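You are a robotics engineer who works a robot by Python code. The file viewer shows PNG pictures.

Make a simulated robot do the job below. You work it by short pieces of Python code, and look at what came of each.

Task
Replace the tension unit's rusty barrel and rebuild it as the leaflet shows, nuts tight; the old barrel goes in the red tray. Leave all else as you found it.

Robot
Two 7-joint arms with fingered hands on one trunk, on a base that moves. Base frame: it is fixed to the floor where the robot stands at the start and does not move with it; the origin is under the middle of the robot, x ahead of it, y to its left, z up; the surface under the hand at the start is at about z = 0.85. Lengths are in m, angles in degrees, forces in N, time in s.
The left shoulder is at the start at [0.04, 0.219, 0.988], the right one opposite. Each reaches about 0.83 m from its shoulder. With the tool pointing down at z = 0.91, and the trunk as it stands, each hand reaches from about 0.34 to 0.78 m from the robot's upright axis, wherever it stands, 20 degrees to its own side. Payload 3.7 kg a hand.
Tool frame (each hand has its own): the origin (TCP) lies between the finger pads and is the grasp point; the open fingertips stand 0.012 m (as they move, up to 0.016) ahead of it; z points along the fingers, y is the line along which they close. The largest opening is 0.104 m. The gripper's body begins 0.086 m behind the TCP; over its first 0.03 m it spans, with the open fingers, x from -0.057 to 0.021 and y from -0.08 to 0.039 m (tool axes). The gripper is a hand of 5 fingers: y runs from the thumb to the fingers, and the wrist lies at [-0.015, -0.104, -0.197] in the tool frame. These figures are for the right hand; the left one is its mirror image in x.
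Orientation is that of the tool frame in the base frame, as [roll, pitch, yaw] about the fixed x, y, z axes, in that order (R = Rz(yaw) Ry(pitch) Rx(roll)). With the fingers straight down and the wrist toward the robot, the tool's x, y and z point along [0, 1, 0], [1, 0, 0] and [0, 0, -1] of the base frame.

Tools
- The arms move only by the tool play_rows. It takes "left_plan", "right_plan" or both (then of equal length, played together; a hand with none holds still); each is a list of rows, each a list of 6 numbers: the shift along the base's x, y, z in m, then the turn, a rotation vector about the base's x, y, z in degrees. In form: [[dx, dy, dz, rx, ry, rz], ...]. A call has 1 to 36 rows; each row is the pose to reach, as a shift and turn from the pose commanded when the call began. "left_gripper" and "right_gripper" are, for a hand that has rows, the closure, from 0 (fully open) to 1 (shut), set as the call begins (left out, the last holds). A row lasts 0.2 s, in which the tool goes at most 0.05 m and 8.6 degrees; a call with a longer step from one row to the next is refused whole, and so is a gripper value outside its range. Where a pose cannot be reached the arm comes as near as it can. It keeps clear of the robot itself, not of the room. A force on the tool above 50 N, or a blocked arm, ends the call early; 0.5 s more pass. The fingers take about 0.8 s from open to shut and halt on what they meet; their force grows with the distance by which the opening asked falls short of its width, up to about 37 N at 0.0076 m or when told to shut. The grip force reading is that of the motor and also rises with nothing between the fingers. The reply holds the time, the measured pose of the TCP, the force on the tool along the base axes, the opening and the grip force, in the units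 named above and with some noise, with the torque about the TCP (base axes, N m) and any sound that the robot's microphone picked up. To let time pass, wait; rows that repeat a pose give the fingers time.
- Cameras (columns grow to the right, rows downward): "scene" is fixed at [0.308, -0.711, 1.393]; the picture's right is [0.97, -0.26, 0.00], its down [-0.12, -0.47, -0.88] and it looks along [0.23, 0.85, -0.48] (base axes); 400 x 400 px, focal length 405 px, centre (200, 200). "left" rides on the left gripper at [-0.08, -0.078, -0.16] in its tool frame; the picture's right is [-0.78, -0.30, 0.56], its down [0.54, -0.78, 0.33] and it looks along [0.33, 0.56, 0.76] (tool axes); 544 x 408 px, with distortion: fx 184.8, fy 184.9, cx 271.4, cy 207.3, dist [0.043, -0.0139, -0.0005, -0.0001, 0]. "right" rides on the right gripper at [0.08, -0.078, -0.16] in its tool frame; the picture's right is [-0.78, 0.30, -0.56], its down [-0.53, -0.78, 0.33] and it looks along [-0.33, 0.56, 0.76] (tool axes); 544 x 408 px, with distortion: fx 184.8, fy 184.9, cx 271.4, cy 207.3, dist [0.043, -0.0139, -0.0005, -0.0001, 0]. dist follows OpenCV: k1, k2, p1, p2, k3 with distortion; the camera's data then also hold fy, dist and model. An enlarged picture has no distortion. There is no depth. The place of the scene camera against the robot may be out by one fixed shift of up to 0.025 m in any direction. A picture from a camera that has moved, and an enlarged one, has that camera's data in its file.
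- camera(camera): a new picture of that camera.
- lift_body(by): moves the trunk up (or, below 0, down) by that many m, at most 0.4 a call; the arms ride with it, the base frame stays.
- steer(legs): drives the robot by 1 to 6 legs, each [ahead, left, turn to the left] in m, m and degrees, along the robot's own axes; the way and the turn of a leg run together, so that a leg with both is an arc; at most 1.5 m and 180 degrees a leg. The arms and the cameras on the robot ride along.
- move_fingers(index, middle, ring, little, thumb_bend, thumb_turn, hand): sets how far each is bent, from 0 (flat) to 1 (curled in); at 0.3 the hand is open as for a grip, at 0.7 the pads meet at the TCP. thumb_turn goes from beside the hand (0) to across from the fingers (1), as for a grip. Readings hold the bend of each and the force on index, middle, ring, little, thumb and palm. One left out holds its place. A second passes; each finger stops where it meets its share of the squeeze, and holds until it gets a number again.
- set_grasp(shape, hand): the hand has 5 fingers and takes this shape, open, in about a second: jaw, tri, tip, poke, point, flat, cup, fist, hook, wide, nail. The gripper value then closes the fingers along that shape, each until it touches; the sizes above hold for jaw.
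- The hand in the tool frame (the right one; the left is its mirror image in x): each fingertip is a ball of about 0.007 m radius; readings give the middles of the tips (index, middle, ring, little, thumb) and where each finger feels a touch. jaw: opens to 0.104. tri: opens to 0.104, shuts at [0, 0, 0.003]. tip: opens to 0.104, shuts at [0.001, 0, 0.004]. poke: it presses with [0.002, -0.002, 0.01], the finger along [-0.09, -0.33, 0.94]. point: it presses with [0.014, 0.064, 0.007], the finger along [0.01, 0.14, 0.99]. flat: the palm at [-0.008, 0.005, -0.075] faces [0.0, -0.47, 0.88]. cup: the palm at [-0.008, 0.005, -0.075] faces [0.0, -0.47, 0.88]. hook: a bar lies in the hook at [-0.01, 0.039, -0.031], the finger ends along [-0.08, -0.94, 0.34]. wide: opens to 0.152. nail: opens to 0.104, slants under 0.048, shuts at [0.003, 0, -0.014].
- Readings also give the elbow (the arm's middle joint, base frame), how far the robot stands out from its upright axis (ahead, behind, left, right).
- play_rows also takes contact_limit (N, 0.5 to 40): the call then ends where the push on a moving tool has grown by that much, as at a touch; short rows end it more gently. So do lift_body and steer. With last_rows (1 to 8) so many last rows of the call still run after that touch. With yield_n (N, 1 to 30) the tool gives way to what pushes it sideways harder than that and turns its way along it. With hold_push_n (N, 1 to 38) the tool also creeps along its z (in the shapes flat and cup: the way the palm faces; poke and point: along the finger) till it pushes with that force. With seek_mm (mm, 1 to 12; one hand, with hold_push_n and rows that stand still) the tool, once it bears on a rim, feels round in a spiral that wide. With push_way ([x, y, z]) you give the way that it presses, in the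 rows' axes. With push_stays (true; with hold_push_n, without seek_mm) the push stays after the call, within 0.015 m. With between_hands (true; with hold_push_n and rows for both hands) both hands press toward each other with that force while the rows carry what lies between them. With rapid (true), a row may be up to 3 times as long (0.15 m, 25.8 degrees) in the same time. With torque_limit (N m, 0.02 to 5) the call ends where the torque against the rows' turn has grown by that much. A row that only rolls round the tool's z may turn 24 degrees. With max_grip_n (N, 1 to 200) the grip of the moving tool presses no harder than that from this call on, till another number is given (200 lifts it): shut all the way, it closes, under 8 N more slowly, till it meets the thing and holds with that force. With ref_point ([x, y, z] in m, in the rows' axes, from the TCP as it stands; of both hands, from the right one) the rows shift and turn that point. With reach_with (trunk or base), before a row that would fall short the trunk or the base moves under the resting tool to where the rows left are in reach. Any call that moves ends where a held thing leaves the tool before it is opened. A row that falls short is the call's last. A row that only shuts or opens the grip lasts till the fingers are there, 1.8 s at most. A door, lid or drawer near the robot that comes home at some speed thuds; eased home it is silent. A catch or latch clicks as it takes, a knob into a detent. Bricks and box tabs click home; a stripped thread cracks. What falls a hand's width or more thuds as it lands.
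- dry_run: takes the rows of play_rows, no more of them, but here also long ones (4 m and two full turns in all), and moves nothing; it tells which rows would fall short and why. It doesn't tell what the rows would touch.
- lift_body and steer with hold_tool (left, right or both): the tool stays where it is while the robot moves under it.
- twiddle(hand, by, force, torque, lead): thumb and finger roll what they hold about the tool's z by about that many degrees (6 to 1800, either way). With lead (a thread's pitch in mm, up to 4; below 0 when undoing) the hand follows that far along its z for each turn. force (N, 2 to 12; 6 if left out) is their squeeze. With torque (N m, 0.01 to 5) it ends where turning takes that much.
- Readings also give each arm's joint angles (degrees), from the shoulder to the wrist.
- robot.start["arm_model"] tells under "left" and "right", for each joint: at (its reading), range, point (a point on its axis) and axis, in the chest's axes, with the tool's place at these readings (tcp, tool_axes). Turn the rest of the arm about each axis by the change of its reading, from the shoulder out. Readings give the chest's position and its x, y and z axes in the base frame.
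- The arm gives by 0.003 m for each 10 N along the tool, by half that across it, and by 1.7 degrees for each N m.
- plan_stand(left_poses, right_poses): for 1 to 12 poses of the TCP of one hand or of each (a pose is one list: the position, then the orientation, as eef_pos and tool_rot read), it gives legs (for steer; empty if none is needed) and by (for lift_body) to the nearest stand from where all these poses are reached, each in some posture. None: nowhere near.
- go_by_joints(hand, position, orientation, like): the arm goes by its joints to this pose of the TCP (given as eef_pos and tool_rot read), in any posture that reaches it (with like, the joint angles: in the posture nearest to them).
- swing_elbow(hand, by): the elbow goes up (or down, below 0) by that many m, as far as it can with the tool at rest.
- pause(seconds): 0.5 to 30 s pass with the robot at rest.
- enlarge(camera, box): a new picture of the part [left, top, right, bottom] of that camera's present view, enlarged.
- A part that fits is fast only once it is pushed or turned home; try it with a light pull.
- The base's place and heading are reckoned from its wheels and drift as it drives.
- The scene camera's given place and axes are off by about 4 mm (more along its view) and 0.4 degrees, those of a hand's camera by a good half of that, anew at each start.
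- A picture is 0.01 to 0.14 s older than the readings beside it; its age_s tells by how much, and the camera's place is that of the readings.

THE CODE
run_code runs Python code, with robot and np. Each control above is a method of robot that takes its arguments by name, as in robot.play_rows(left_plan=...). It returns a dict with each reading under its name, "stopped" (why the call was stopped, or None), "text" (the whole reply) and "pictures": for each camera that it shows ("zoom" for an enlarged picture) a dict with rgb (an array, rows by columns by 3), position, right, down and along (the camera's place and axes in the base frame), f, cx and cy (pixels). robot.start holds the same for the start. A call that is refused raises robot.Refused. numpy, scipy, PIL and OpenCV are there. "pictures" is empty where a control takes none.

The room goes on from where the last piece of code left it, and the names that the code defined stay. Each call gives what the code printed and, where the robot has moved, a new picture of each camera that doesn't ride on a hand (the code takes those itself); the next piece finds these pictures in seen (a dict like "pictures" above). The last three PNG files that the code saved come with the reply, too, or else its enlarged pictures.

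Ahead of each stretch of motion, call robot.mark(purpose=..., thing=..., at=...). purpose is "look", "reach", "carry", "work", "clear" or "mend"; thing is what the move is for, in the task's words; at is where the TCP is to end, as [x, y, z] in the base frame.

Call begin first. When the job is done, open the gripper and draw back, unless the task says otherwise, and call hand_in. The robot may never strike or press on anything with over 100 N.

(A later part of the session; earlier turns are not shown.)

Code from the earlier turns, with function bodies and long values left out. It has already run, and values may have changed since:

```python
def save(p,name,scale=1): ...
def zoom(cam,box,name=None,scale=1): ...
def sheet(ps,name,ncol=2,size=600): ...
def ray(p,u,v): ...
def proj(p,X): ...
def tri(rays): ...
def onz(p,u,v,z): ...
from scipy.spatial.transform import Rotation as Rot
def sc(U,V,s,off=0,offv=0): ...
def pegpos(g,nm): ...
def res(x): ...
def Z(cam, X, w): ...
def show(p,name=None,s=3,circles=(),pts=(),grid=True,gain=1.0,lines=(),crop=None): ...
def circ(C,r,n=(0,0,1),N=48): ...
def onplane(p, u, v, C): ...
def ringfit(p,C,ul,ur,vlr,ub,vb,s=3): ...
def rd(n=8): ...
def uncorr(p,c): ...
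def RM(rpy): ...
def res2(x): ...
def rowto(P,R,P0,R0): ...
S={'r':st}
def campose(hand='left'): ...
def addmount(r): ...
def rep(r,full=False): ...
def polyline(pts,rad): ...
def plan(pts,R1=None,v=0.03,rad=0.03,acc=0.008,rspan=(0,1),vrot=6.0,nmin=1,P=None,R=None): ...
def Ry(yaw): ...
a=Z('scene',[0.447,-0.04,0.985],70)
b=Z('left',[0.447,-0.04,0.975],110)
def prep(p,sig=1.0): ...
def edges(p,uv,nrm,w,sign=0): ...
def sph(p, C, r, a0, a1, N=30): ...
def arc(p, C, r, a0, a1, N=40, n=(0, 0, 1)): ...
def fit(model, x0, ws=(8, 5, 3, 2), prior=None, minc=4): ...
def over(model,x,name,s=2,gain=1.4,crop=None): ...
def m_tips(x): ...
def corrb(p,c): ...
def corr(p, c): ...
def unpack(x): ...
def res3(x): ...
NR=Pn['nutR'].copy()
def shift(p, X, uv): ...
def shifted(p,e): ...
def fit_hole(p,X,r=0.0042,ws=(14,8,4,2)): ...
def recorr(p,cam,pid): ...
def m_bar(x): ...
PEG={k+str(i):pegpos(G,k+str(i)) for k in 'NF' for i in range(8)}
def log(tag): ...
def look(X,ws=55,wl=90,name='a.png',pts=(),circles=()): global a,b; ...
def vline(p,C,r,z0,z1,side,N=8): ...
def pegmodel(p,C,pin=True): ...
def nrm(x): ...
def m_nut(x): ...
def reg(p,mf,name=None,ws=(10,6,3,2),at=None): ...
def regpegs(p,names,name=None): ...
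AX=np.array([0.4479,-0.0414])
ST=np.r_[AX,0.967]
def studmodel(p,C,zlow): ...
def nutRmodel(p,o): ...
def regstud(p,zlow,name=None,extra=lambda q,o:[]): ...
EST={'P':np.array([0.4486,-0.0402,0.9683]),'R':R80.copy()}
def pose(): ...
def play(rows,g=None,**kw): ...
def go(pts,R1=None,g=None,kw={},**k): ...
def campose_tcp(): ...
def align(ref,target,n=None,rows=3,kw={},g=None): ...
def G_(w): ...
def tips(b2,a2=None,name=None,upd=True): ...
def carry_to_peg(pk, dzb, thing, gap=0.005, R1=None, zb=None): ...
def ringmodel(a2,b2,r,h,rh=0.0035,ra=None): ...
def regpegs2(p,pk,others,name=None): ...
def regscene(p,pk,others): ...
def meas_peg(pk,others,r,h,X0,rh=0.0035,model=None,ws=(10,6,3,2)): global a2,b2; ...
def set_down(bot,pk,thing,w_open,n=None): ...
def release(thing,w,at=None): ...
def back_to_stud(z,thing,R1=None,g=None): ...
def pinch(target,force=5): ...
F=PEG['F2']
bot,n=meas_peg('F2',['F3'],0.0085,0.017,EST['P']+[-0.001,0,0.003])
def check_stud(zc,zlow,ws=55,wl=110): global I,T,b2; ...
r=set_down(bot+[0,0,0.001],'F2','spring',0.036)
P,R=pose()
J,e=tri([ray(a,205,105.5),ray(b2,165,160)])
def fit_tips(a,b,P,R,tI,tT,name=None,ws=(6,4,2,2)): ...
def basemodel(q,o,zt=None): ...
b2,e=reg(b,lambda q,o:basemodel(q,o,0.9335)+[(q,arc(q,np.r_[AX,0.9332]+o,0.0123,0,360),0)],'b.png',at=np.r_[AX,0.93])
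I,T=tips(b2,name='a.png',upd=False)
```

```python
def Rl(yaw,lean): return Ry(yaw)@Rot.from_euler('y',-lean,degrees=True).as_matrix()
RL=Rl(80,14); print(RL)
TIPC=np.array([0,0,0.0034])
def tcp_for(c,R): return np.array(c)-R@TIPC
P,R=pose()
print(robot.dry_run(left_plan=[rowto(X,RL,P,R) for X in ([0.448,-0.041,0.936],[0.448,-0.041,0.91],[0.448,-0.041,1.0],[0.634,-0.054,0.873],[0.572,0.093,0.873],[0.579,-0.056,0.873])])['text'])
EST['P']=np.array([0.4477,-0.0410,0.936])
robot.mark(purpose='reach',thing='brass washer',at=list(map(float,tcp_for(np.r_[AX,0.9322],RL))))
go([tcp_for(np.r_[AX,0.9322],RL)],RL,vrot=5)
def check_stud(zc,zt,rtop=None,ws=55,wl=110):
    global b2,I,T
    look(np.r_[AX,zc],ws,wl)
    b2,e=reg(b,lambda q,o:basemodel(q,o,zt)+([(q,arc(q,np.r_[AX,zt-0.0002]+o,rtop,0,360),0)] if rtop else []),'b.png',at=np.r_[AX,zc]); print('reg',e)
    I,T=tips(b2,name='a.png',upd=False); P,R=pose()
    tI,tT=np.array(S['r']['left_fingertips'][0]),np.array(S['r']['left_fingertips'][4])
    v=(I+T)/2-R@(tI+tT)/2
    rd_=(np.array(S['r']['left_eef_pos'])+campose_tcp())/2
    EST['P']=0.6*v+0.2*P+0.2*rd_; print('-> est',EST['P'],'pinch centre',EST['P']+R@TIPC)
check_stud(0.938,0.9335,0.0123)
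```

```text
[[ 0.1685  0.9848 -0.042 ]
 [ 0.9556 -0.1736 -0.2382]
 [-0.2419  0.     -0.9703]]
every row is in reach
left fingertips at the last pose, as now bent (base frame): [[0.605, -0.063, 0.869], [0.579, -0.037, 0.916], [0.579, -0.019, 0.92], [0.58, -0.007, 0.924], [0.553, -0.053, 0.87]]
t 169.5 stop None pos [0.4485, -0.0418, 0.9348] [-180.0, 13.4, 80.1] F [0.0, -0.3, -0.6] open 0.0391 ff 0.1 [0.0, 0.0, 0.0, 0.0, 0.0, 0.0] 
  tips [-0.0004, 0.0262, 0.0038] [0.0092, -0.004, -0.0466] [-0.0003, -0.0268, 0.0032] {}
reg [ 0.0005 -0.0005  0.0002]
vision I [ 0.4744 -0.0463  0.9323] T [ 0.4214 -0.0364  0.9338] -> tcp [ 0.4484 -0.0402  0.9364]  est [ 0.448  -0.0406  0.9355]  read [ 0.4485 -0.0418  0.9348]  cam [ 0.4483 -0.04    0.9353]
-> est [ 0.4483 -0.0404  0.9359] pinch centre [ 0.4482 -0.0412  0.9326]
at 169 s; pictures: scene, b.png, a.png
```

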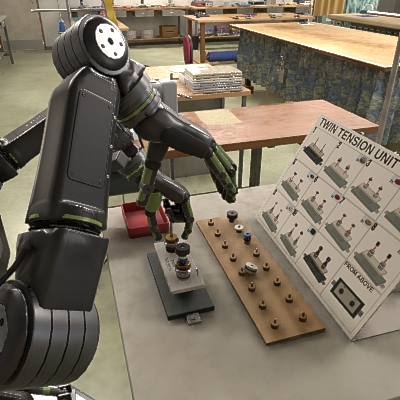

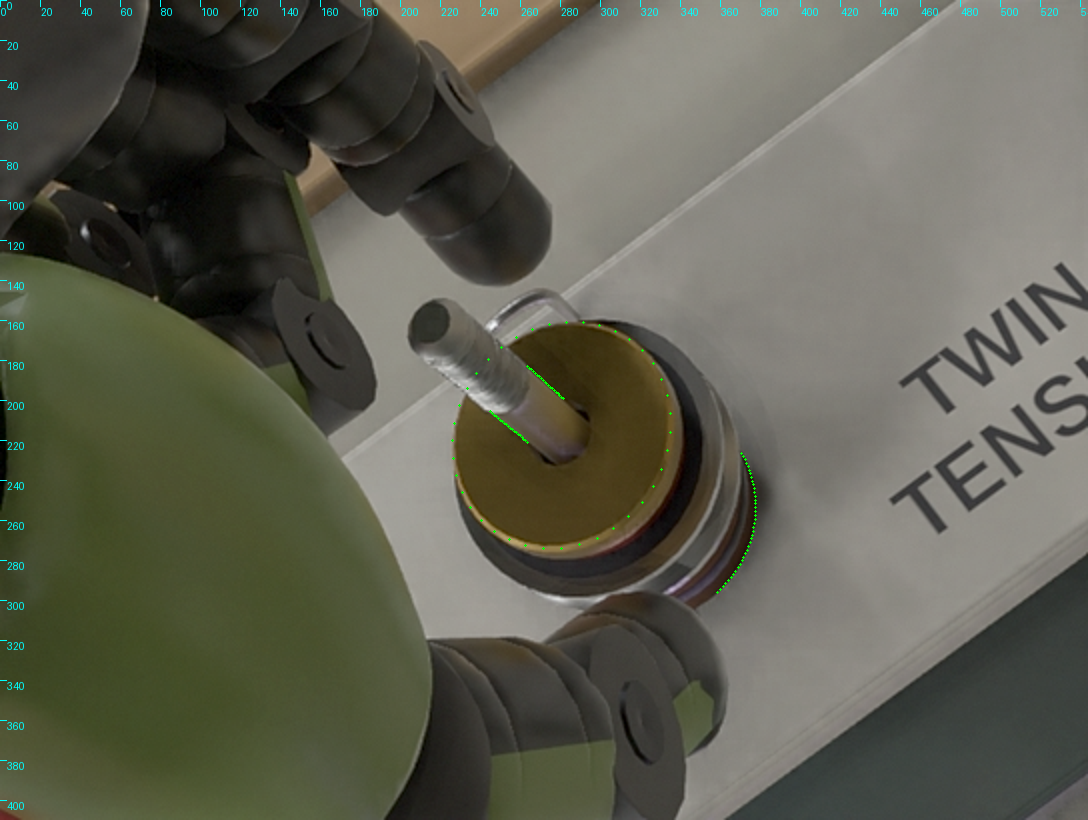

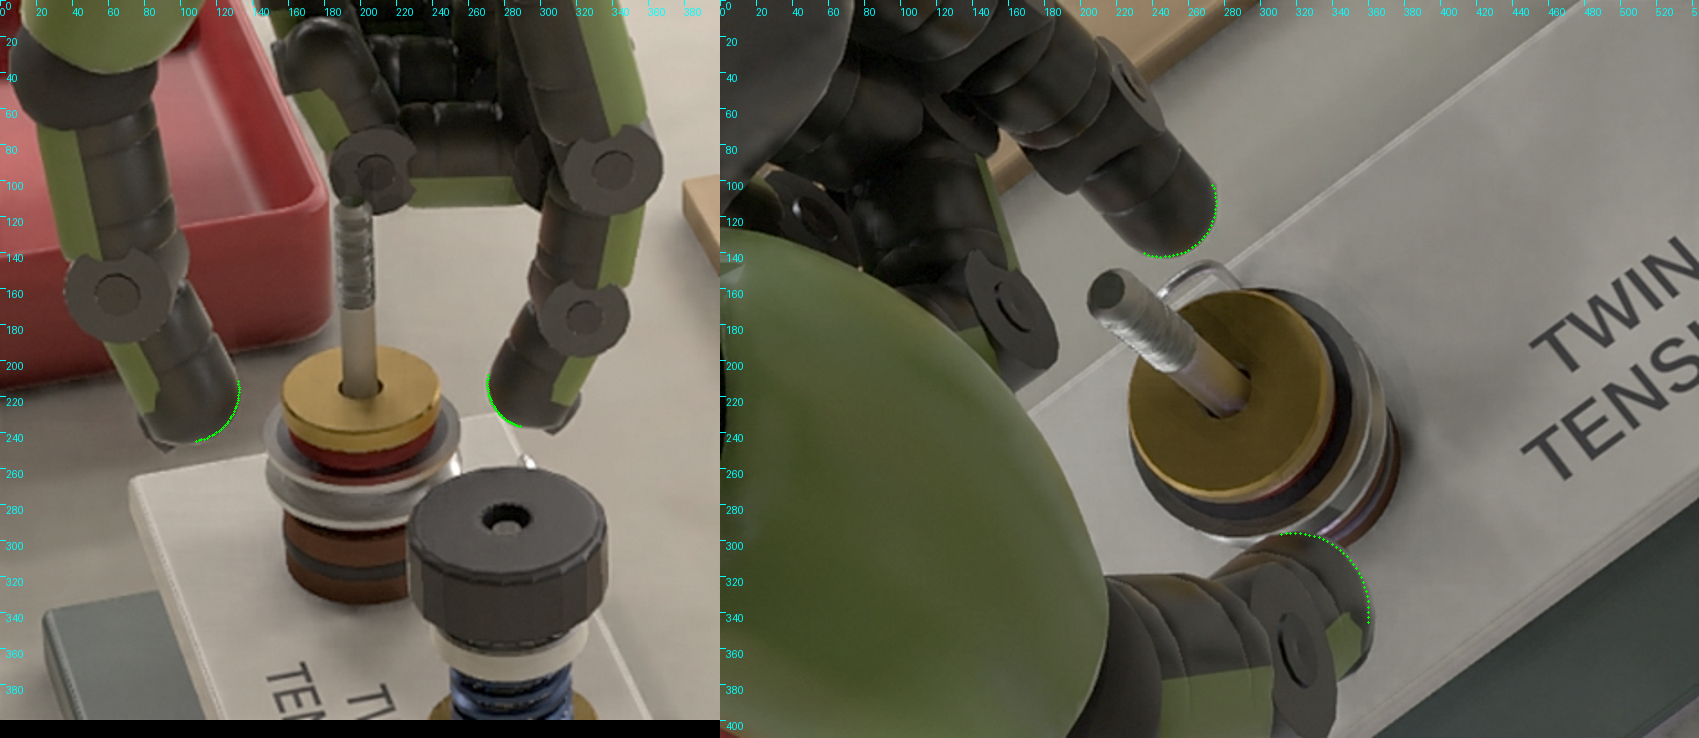

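```python
def Rl(yaw,lean,roll=-1.3): return Ry(yaw)@Rot.from_euler('x',roll,degrees=True).as_matrix()@Rot.from_euler('y',-lean,degrees=True).as_matrix()
RL=Rl(80,14)
def pinch(c,force=5,R1=None):
    P,R=pose(); R1=R if R1 is None else R1
    row=np.array(rowto(tcp_for(c,R1),R1,P,R))
    small=np.linalg.norm(row[:3])<0.0005 and np.linalg.norm(row[3:])<0.2
    r=play([row*0] if small else [row]*5,g=1.0,max_grip_n=force)
    if 'left_touch' not in r or r['left_finger_force']<force*0.6: r=play([[0]*6])
    return r
r=pinch(np.r_[AX,0.9318],R1=RL)
look(np.r_[AX,0.935],45,90)
```

```text
t 170.9 stop None pos [0.449, -0.0419, 0.9339] [178.5, 13.7, 79.8] F [1.2, -1.1, 0.5] open 0.0191 ff 5.7 [5.8, 0.0, 0.0, 0.1, 4.4, 0.0] 
  tips [-0.0008, 0.0144, 0.0045] [0.009, -0.0039, -0.05] [0.0007, -0.0192, 0.0023] {'left_touch': [[0.0003, 0.0112, 0.0053], None, None, None, [-0.0012, -0.0129, 0.0024]]}
at 171 s; pictures: scene, a.png
```

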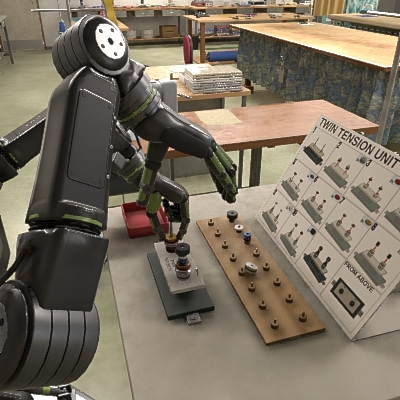

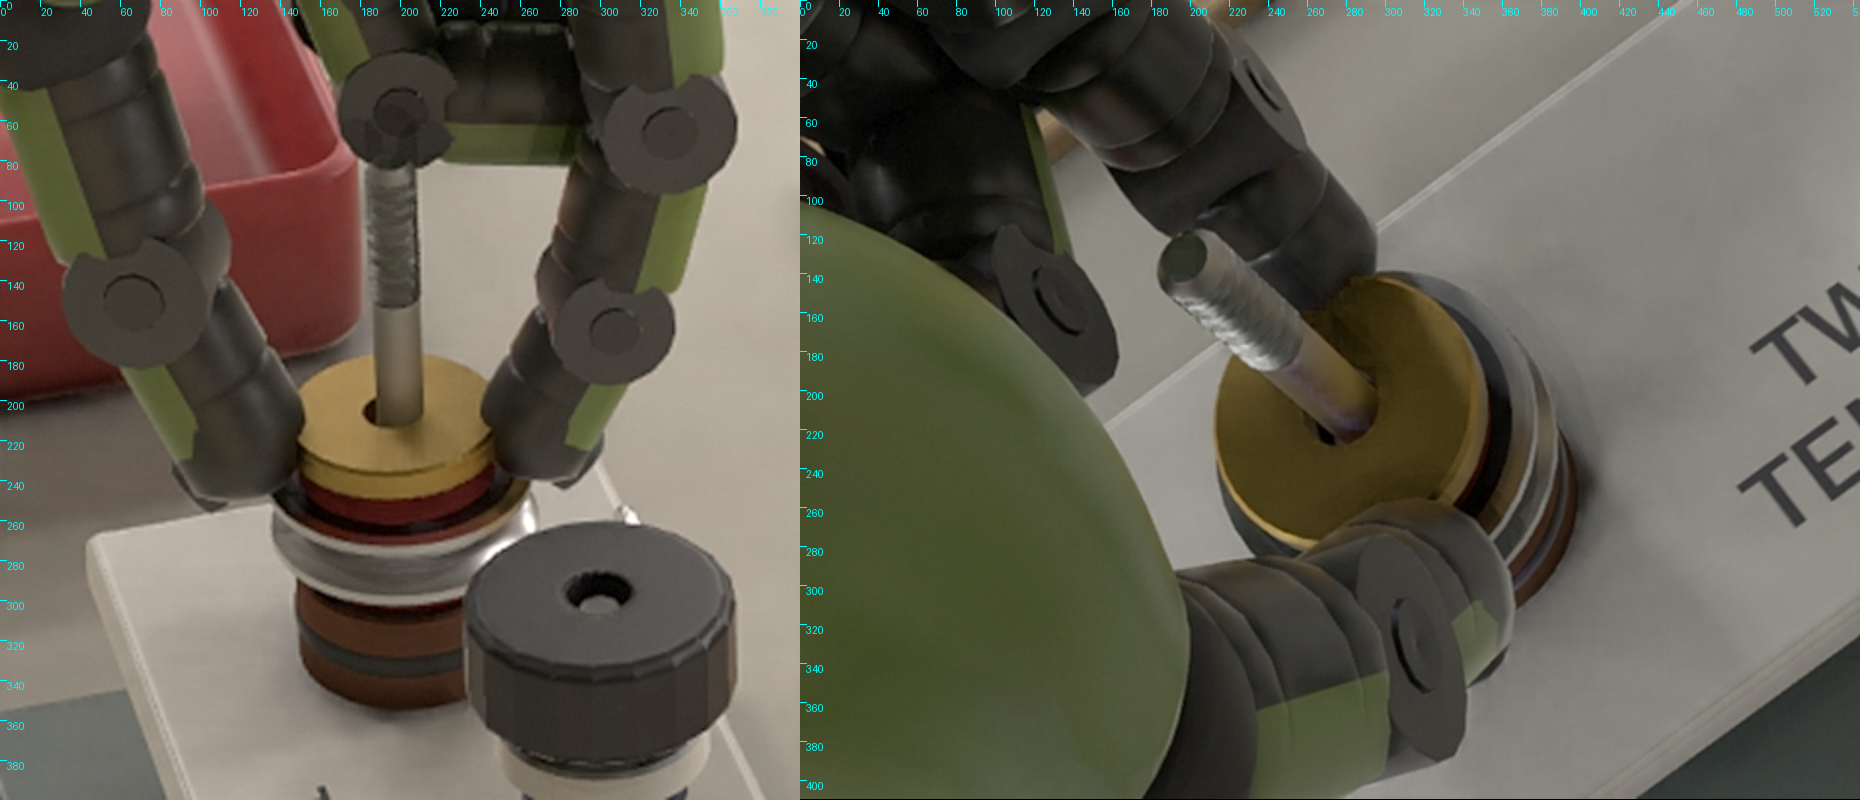

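```python
robot.mark(purpose='carry',thing='brass washer',at=[float(PEG['F3'][0]),float(PEG['F3'][1]),0.874])
go([EST['P']+[0.0006,0,0.014]],acc=0.005)
look(np.r_[AX,0.938],45,90)
```

```text
t 172.4 stop None pos [0.4494, -0.0412, 0.9487] [178.5, 13.7, 79.8] F [0.1, 0.5, -0.6] open 0.0185 ff 4.7 [4.8, 0.0, 0.0, 0.0, 4.8, 0.0] 
  tips [-0.0008, 0.0144, 0.0045] [0.0083, -0.0019, -0.0572] [0.0007, -0.0192, 0.0023] {'left_touch': [[-0.0001, 0.0097, 0.0048], None, None, None, [-0.0008, -0.0136, 0.0029]]}
at 172 s; pictures: scene, a.png
```

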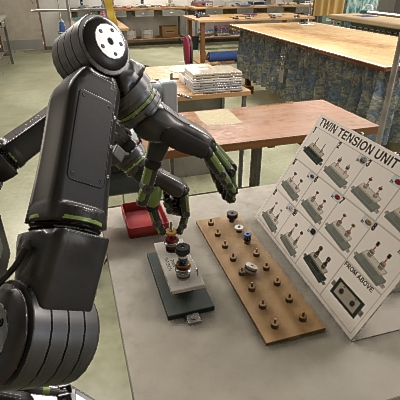

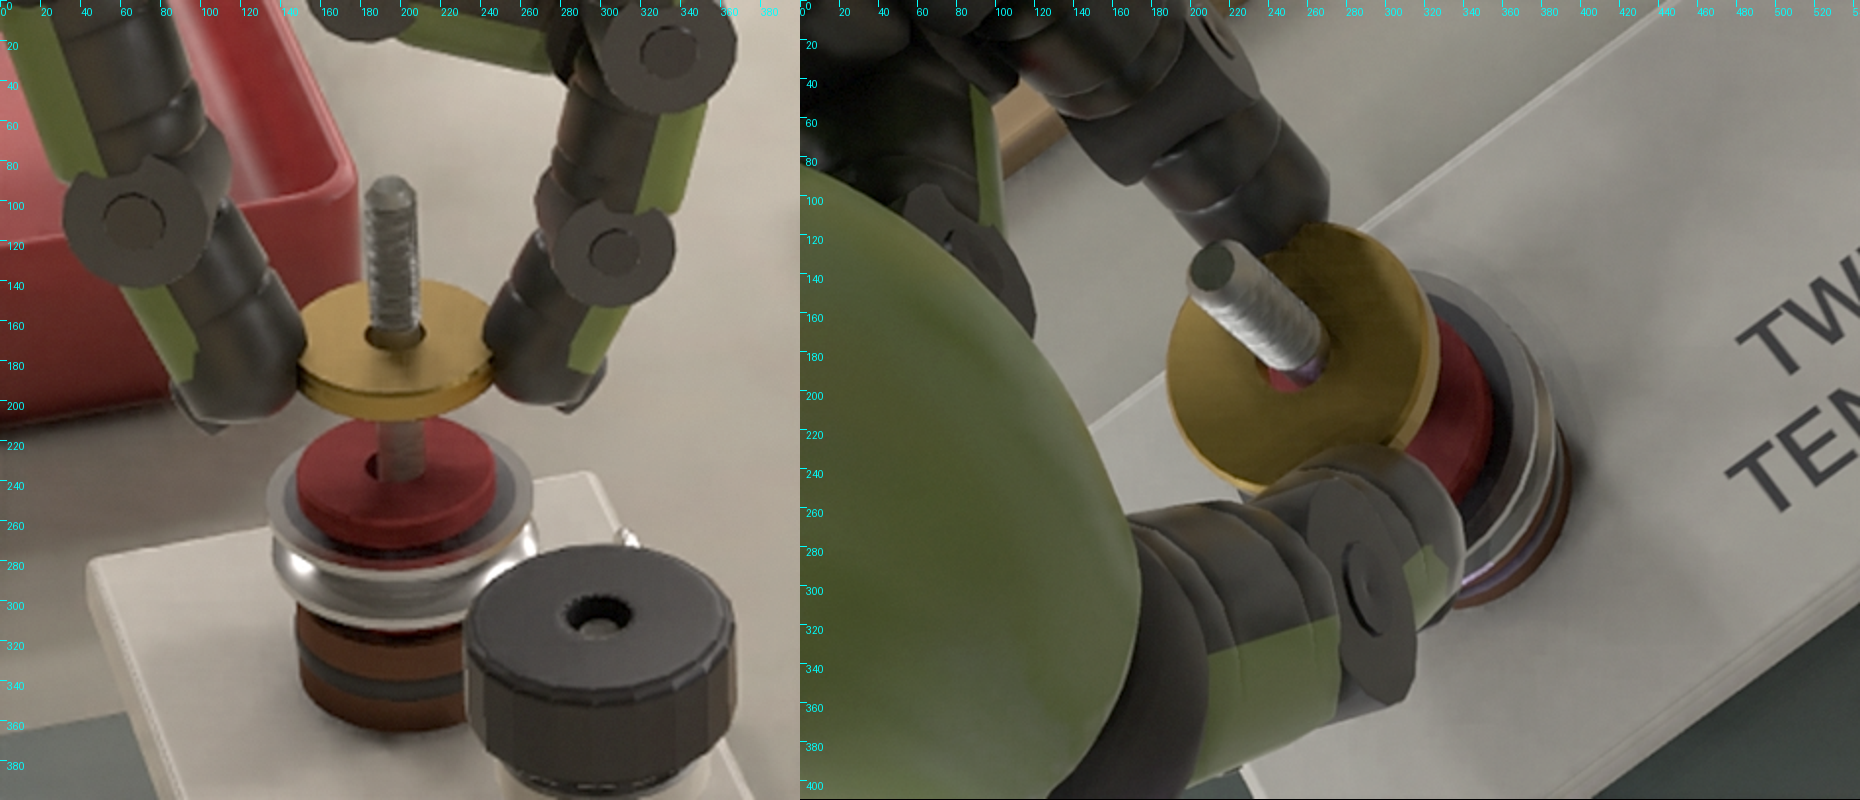

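```python
def carry_to_peg(pk,off,thing,gap=0.005,R1=None):
    # off: the middle of the part's underside, from the TCP (base axes, at arrival)
    P,R=pose(); F=PEG[pk]; off=np.array(off); ztop=0.967-off[2]+0.005; E=F-off
    robot.mark(purpose='carry',thing=thing,at=list(map(float,E-[0,0,0.0085])))
    u=(F-P)[:2]; u/=np.linalg.norm(u)
    pts=[[P[0],P[1],ztop+0.015],[*(P[:2]+u*0.05),ztop+0.012],E+[0,0,0.058],E+[0,0,gap]]
    return go(pts,R1,v=0.032,rad=[(0.015,0.025),(0.025,0.04),(0.05,0.03)],acc=0.005,rspan=(0.35,0.9))
off=np.r_[AX,0.9292+0.014]-EST['P']; print(off)
r=carry_to_peg('F3',off,'brass washer'); F=PEG['F3']
look(F+[0,0,0.006],45,120,pts=[EST['P']+off+[0,0,0.004]])
bot,n=meas_peg('F3',['F4'],0.0124,0.004,EST['P']+off+[0,0,0.004])
```

```text
[-0.0007 -0.0008 -0.0059]
t 176.6 stop None pos [0.6362, -0.0558, 0.8868] [178.5, 13.6, 79.7] F [-0.6, 0.1, 0.7] open 0.0185 ff 5.0 [4.8, 0.1, 0.1, 0.0, 4.8, 0.0] 
  tips [-0.0008, 0.0144, 0.0045] [0.0083, -0.0019, -0.0572] [0.0007, -0.0192, 0.0023] {'left_touch': [[0.0004, 0.0095, 0.0044], None, None, None, [-0.0015, -0.0133, 0.0033]]}
shifts [0.0016 0.0011 0.001 ] [-0.0003 -0.     -0.0002]
top [ 0.6345 -0.0546  0.8848] n [0.0171 0.0284 0.9994] rms 0.34 bottom-peg (mm) [ 0.4329 -0.5308  4.2795] bottom-tcp [-0.2362 -1.3538 -6.6187]
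at 177 s; pictures: scene, a.png
```

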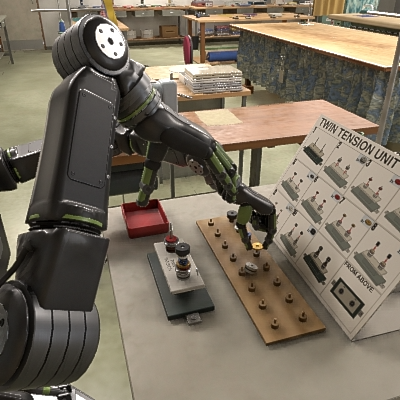

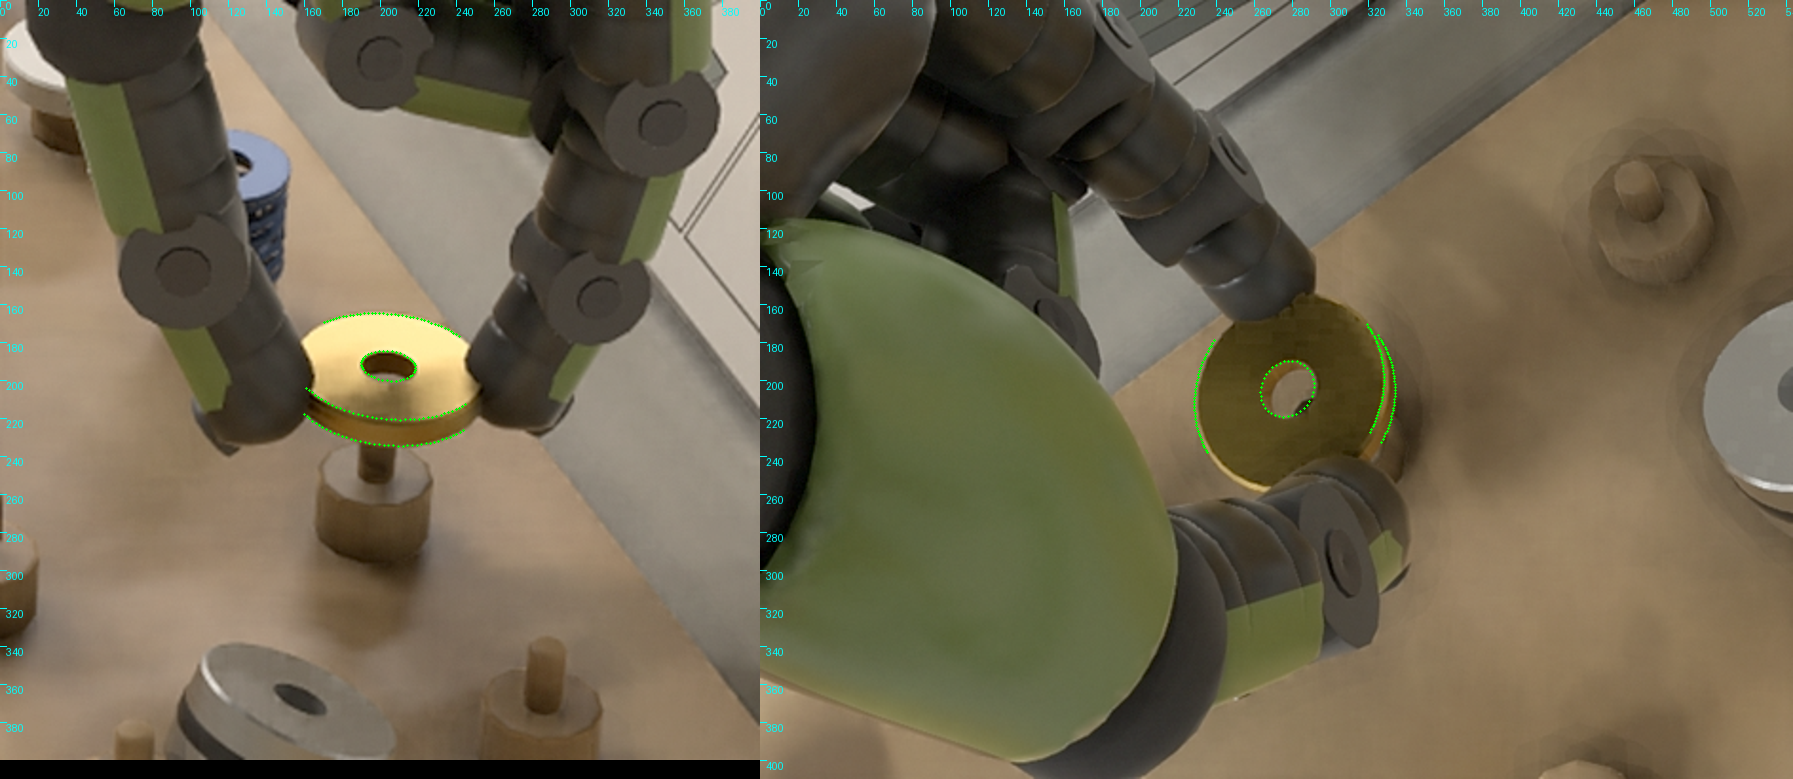

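```python
def back_to_stud(zc,thing,R1=None,g=None,dxy=(0,0)):
    P,R=pose(); R1=RL if R1 is None else R1; E=tcp_for(np.r_[AX+dxy,zc],R1); u=(E[:2]-P[:2]); u/=np.linalg.norm(u)
    robot.mark(purpose='reach',thing=thing,at=list(map(float,E)))
    return go([[P[0],P[1],0.935],[*(E[:2]-u*0.06),0.997],[*E[:2],0.997],E],R1,g=g,v=0.04,rad=[(0.04,0.04),(0.04,0.03),(0.03,0.02)],acc=0.006,rspan=(0.15,0.7))
r=set_down(bot,'F3','brass washer',0.036)
if not r['stopped']:
    release('brass washer',0.038)
    back_to_stud(0.9302,'upper felt')
    check_stud(0.932,0.9292,None)
else: look(F,45,120)
```

```text
t 177.7 stop None pos [0.6349, -0.0545, 0.8748] [178.6, 13.5, 79.7] F [-0.3, 0.2, 0.0] open 0.0169 ff 5.2 [4.5, 0.0, 0.1, 0.0, 4.6, 0.1] 
  tips [-0.0008, 0.0144, 0.0045] [0.0083, -0.0019, -0.0572] [-0.001, -0.0189, 0.0031] {'left_touch': [[0.0, 0.0097, 0.0045], None, None, None, [-0.0015, -0.0132, 0.0017]]}
t 179.0 stop None pos [0.635, -0.0546, 0.8749] [178.6, 13.6, 79.7] F [-0.4, -0.4, -0.2] open 0.0376 ff 0.0 [0.0, 0.1, 0.0, 0.0, 0.1, 0.0] 
  tips [-0.0001, 0.026, 0.0042] [0.0088, -0.0033, -0.0481] [-0.0001, -0.027, 0.0035] {}
t 182.9 stop None pos [0.4489, -0.0429, 0.9333] [178.6, 13.6, 79.7] F [0.0, -0.1, 0.0] open 0.0375 ff 0.1 [0.1, 0.0, 0.1, 0.0, 0.0, 0.1] 
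  tips [-0.0001, 0.026, 0.0042] [0.0088, -0.0033, -0.0481] [-0.0001, -0.027, 0.0035] {}
reg [-0.0007 -0.0001 -0.0004]
vision I [ 0.474  -0.0467  0.9305] T [ 0.4205 -0.0371  0.9301] -> tcp [ 0.4478 -0.041   0.934 ]  est [ 0.448  -0.0406  0.9335]  read [ 0.4489 -0.0429  0.9333]  cam [ 0.4486 -0.0411  0.933 ]
-> est [ 0.448  -0.0411  0.9337] pinch centre [ 0.448  -0.0419  0.9304]
at 183 s; pictures: scene, b.png, a.png
```

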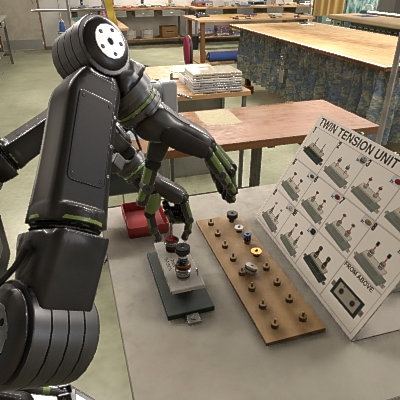

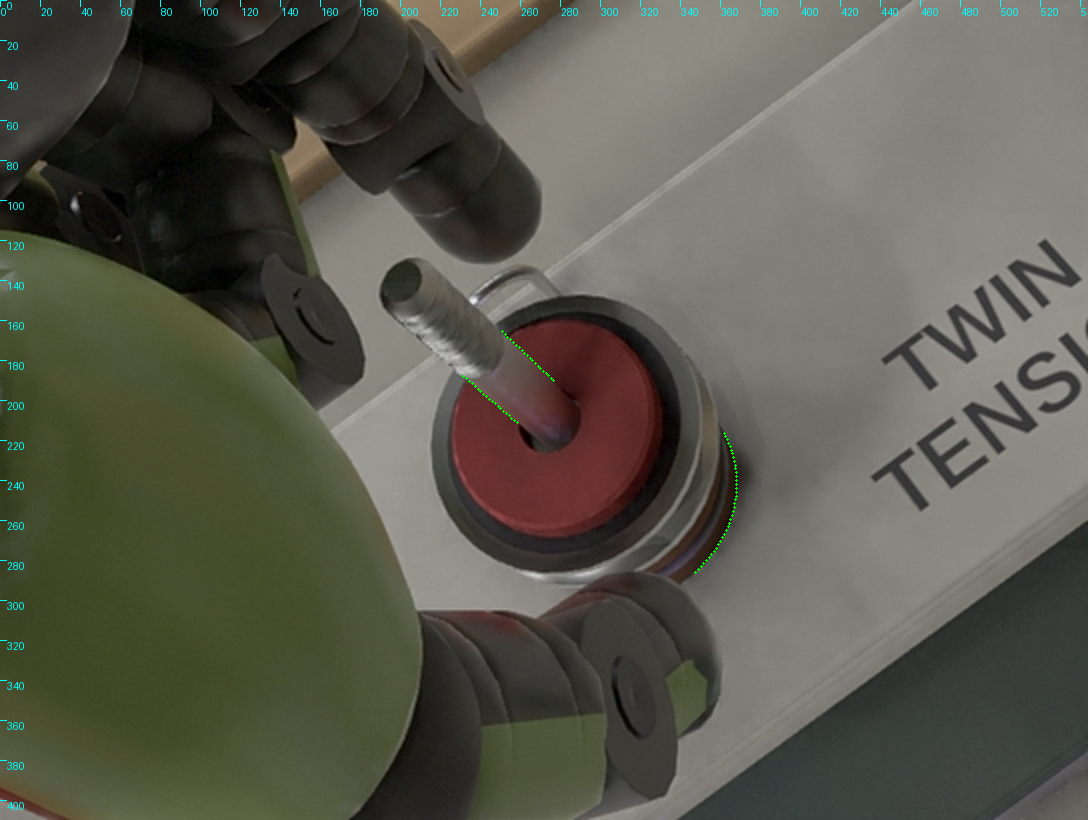

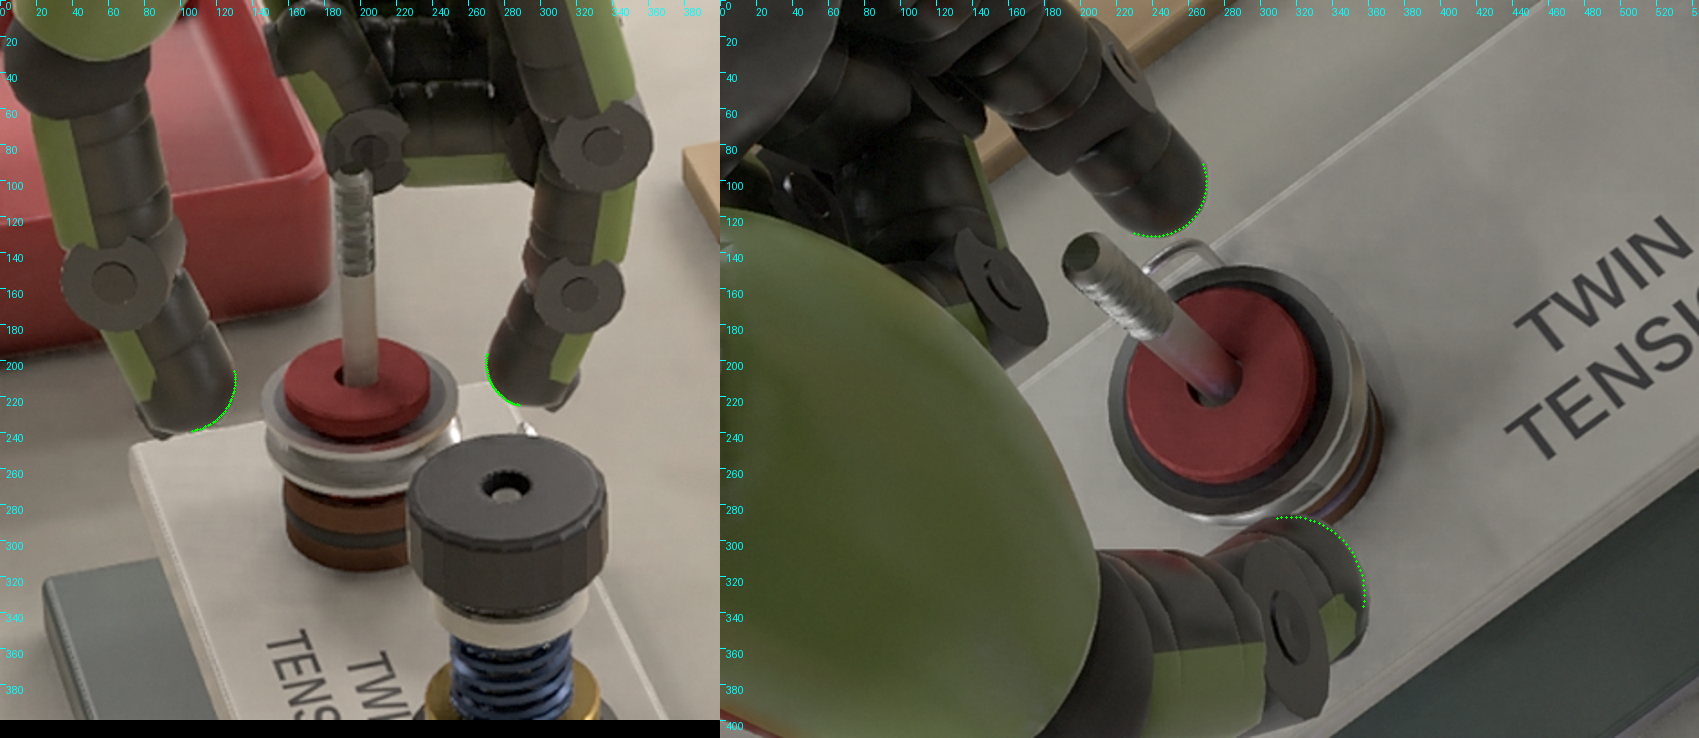

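```python
r=pinch(np.r_[AX+[0.0003,0.0003],0.9300],force=3.5)
look(np.r_[AX,0.932],45,90)
```

```text
t 185.0 stop None pos [0.4493, -0.0424, 0.9338] [178.6, 13.6, 79.7] F [0.2, -0.4, 3.4] open 0.02 ff 3.0 [2.7, 0.0, 0.1, 0.0, 3.6, 0.0] 
  tips [-0.0014, 0.0132, 0.003] [0.0083, -0.0035, -0.0537] [-0.0006, -0.0147, 0.0018] {'left_touch': [[-0.0002, 0.0136, 0.0101], None, None, None, [0.0009, -0.0146, 0.0089]]}
at 185 s; pictures: scene, a.png
```

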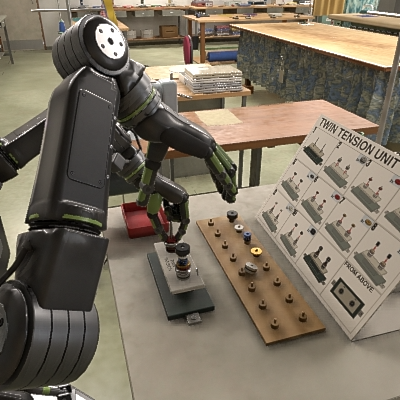

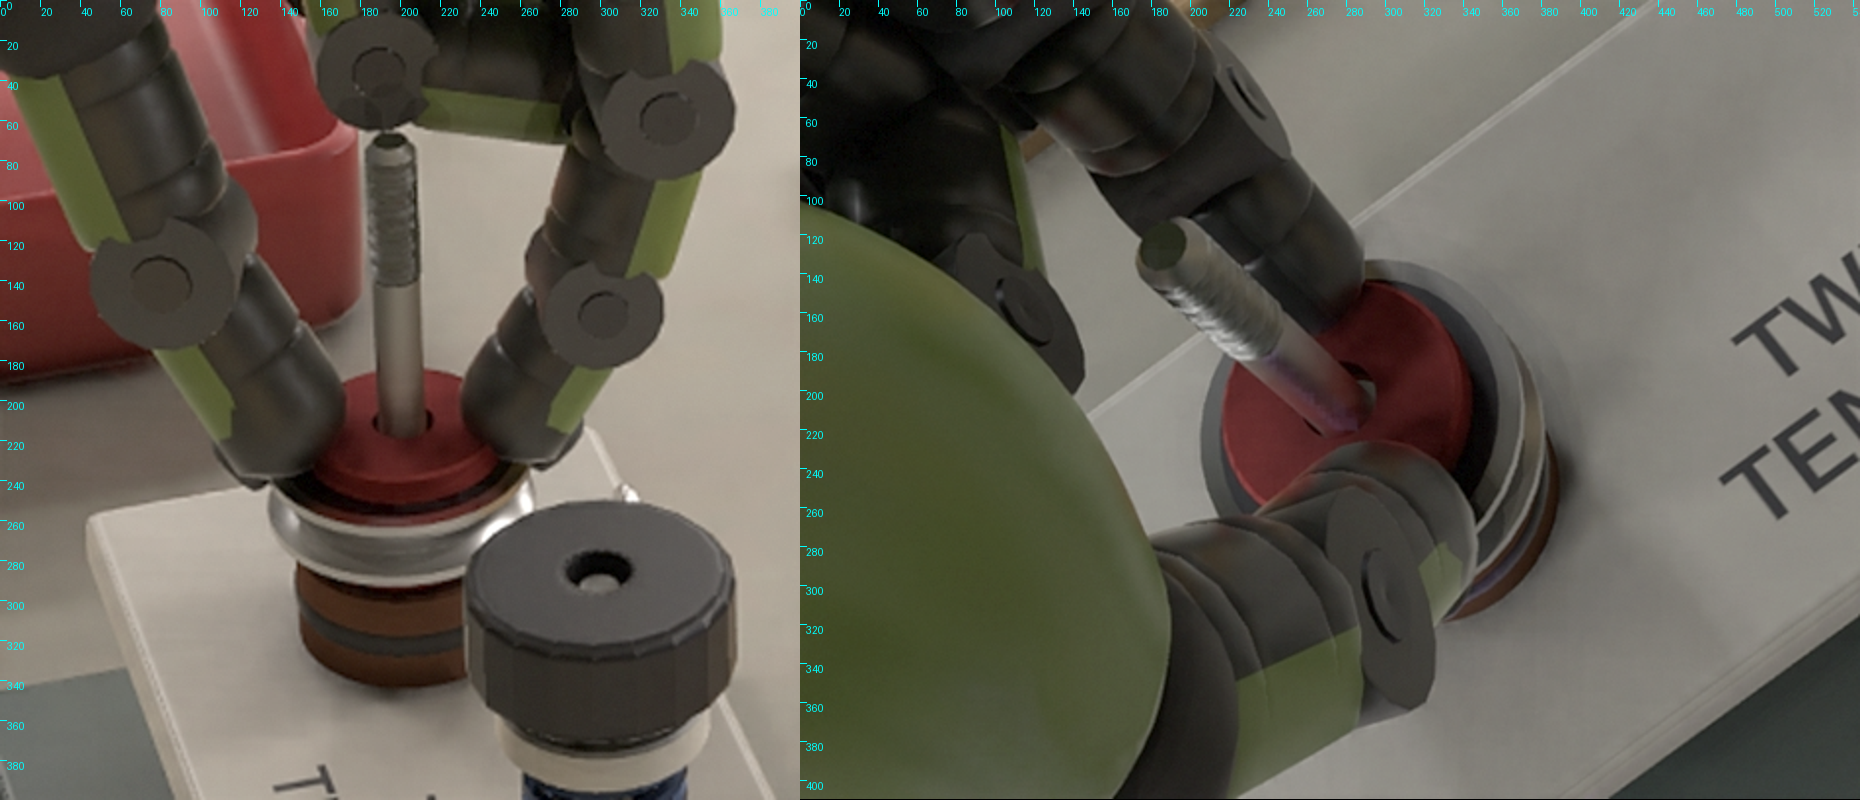

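```python
robot.mark(purpose='carry',thing='upper felt',at=[float(PEG['N0'][0]),float(PEG['N0'][1]),0.876])
go([EST['P']+[0,0,0.012]],acc=0.004)
look(np.r_[AX,0.935],45,90)
```

```text
t 186.4 stop None pos [0.4497, -0.0407, 0.9433] [178.6, 13.6, 79.6] F [0.0, -0.5, 0.0] open 0.0171 ff 2.8 [1.1, 0.0, 0.0, 0.0, 1.7, 0.0] 
  tips [-0.0014, 0.0132, 0.003] [0.0078, -0.0023, -0.0529] [-0.0005, -0.014, 0.0027] {'left_touch': [[-0.0009, 0.0129, 0.0111], None, None, None, [0.0023, -0.0153, 0.0089]]}
at 186 s; pictures: scene, a.png
```

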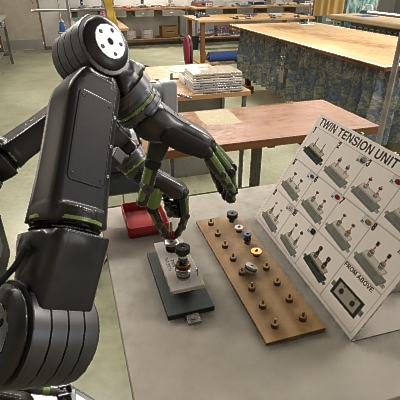

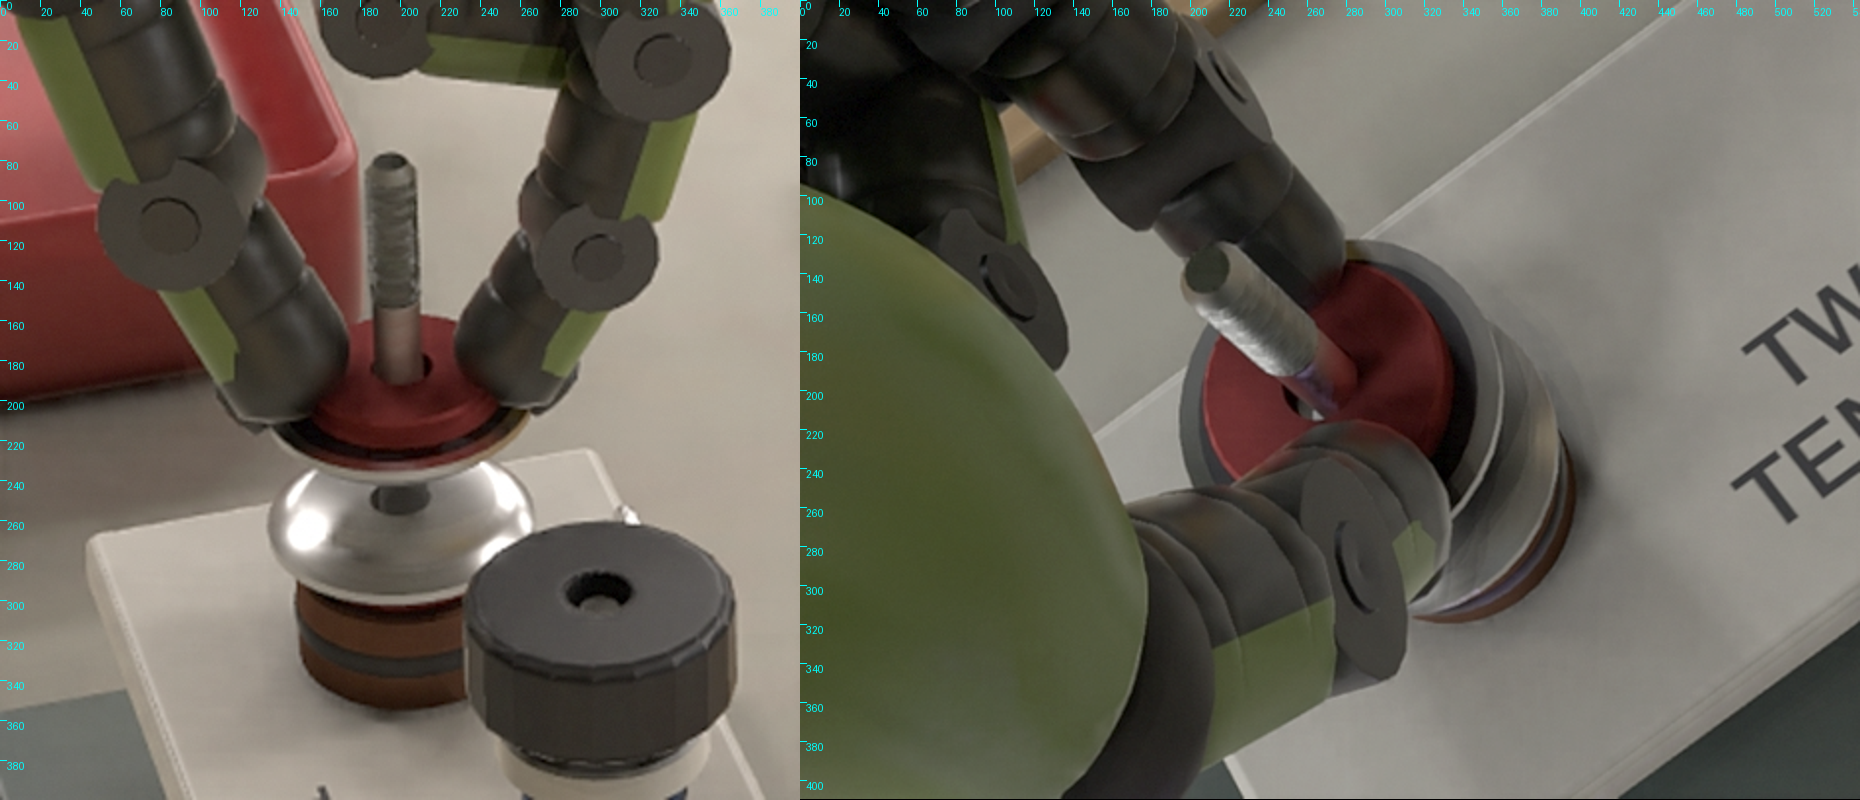

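```python
go([EST['P']+[0,0,0.017]],acc=0.004,kw=dict(max_grip_n=5.5))
look(np.r_[AX,0.955],45,90)
```

```text
t 188.1 stop None pos [0.449, -0.0419, 0.9628] [178.4, 13.5, 79.6] F [0.1, -0.4, -0.9] open 0.0165 ff 2.9 [1.2, 0.0, 0.0, 0.0, 0.9, 0.1] 
  tips [-0.0014, 0.0132, 0.003] [0.0078, -0.0023, -0.0529] [-0.0005, -0.014, 0.0027] {'left_touch': [[-0.0004, 0.0144, 0.0109], None, None, None, [0.0026, -0.015, 0.0081]]}
at 188 s; pictures: scene, a.png
```

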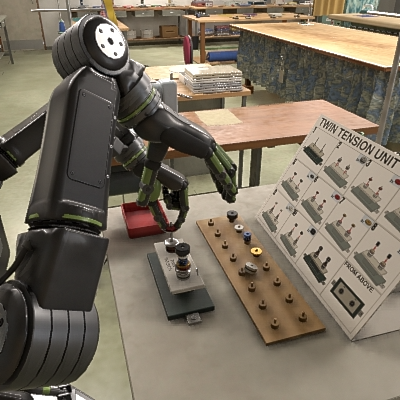

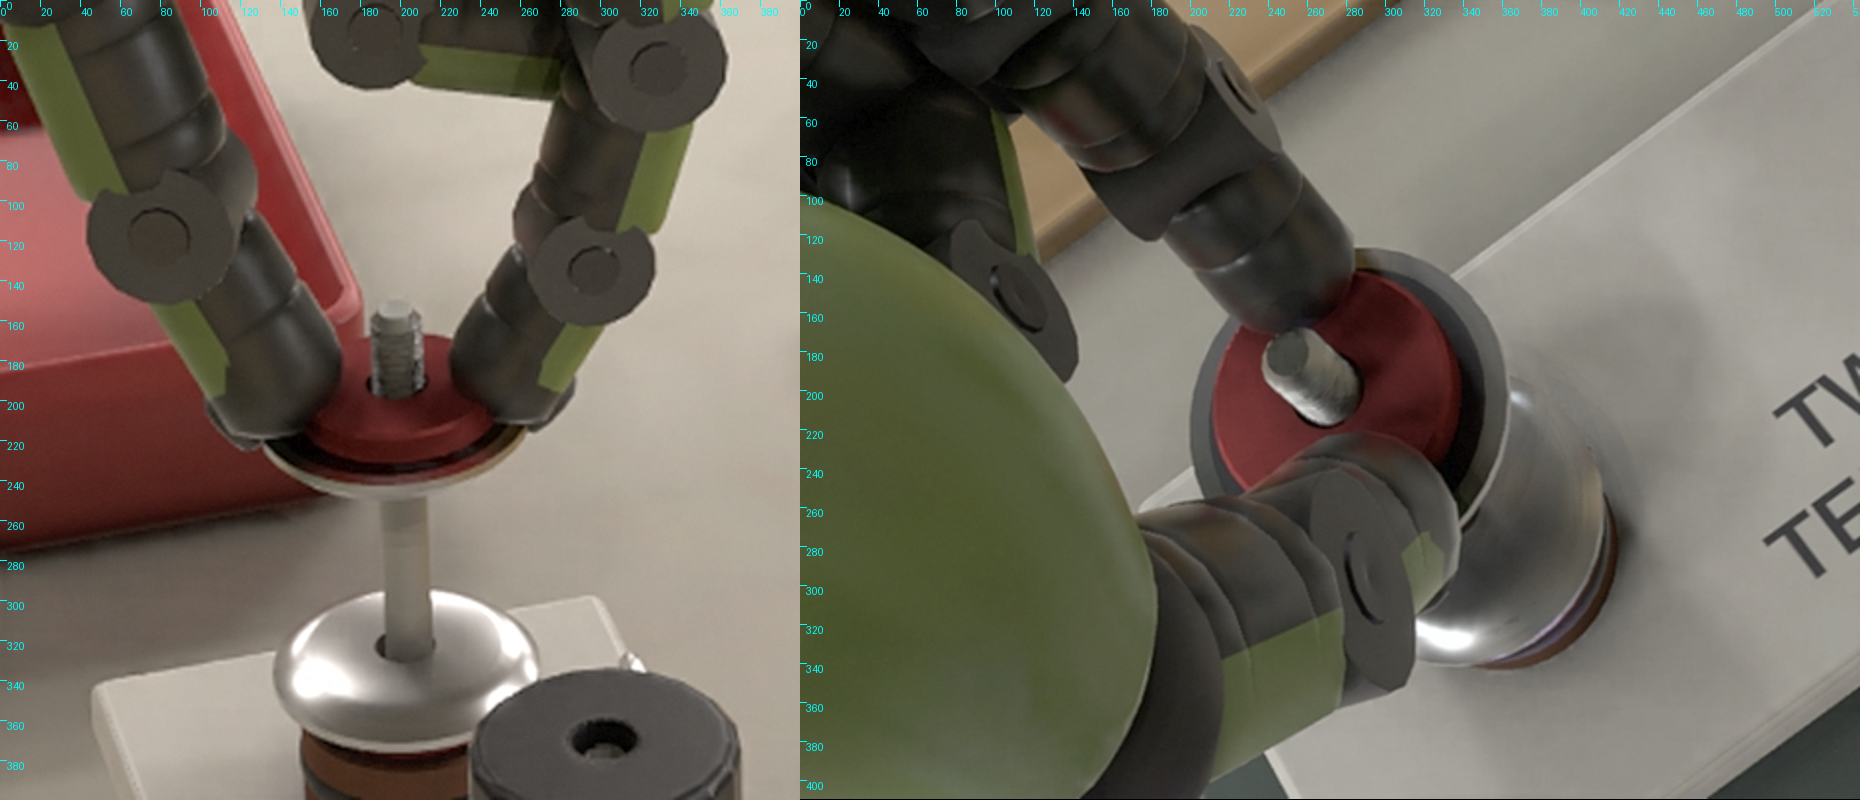

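```python
robot.mark(purpose='mend',thing='upper disc with its felt',at=list(map(float,tcp_for(np.r_[AX,0.9253],RL))))
go([EST['P']-[0,0,0.0285]],acc=0.005)
play([[0]*6],g=G_(0.043))
go([tcp_for(np.r_[AX,0.9253],RL)],acc=0.005)
check_stud(0.928,0.9292,None)
```

```text
t 189.5 stop None pos [0.4496, -0.0413, 0.9333] [178.4, 13.6, 79.7] F [-0.6, 0.0, 2.0] open 0.0169 ff 3.5 [1.9, 0.1, 0.1, 0.0, 2.7, 0.1] 
  tips [-0.0014, 0.0132, 0.003] [0.0078, -0.0023, -0.0529] [-0.0005, -0.014, 0.0027] {'left_touch': [[0.0, 0.0124, 0.0101], None, None, None, [0.002, -0.0148, 0.0095]]}
t 190.7 stop None pos [0.4493, -0.0407, 0.9325] [178.6, 13.7, 79.7] F [0.1, -1.0, -0.1] open 0.04 ff 0.0 [0.0, 0.1, 0.0, 0.1, 0.1, 0.0] 
  tips [-0.0003, 0.0278, 0.004] [0.0079, -0.0034, -0.0477] [0.0003, -0.0295, 0.0029] {}
t 191.6 stop None pos [0.4476, -0.0424, 0.9276] [178.5, 13.8, 79.8] F [1.2, -0.9, 0.3] open 0.04 ff 0.0 [0.0, 0.0, 0.0, 0.1, 0.0, 0.0] 
  tips [-0.0003, 0.0278, 0.004] [0.0079, -0.0034, -0.0477] [0.0003, -0.0295, 0.0029] {}
reg [-0.0002  0.001   0.0001]
vision I [ 0.4754 -0.0468  0.9245] T [ 0.4172 -0.0365  0.9242] -> tcp [ 0.4472 -0.041   0.9277]  est [ 0.448  -0.0406  0.9286]  read [ 0.4476 -0.0424  0.9276]  cam [ 0.4474 -0.0427  0.927 ]
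-> est [ 0.4474 -0.0412  0.9278] pinch centre [ 0.4473 -0.042   0.9245]
at 192 s; pictures: scene, b.png, a.png
```

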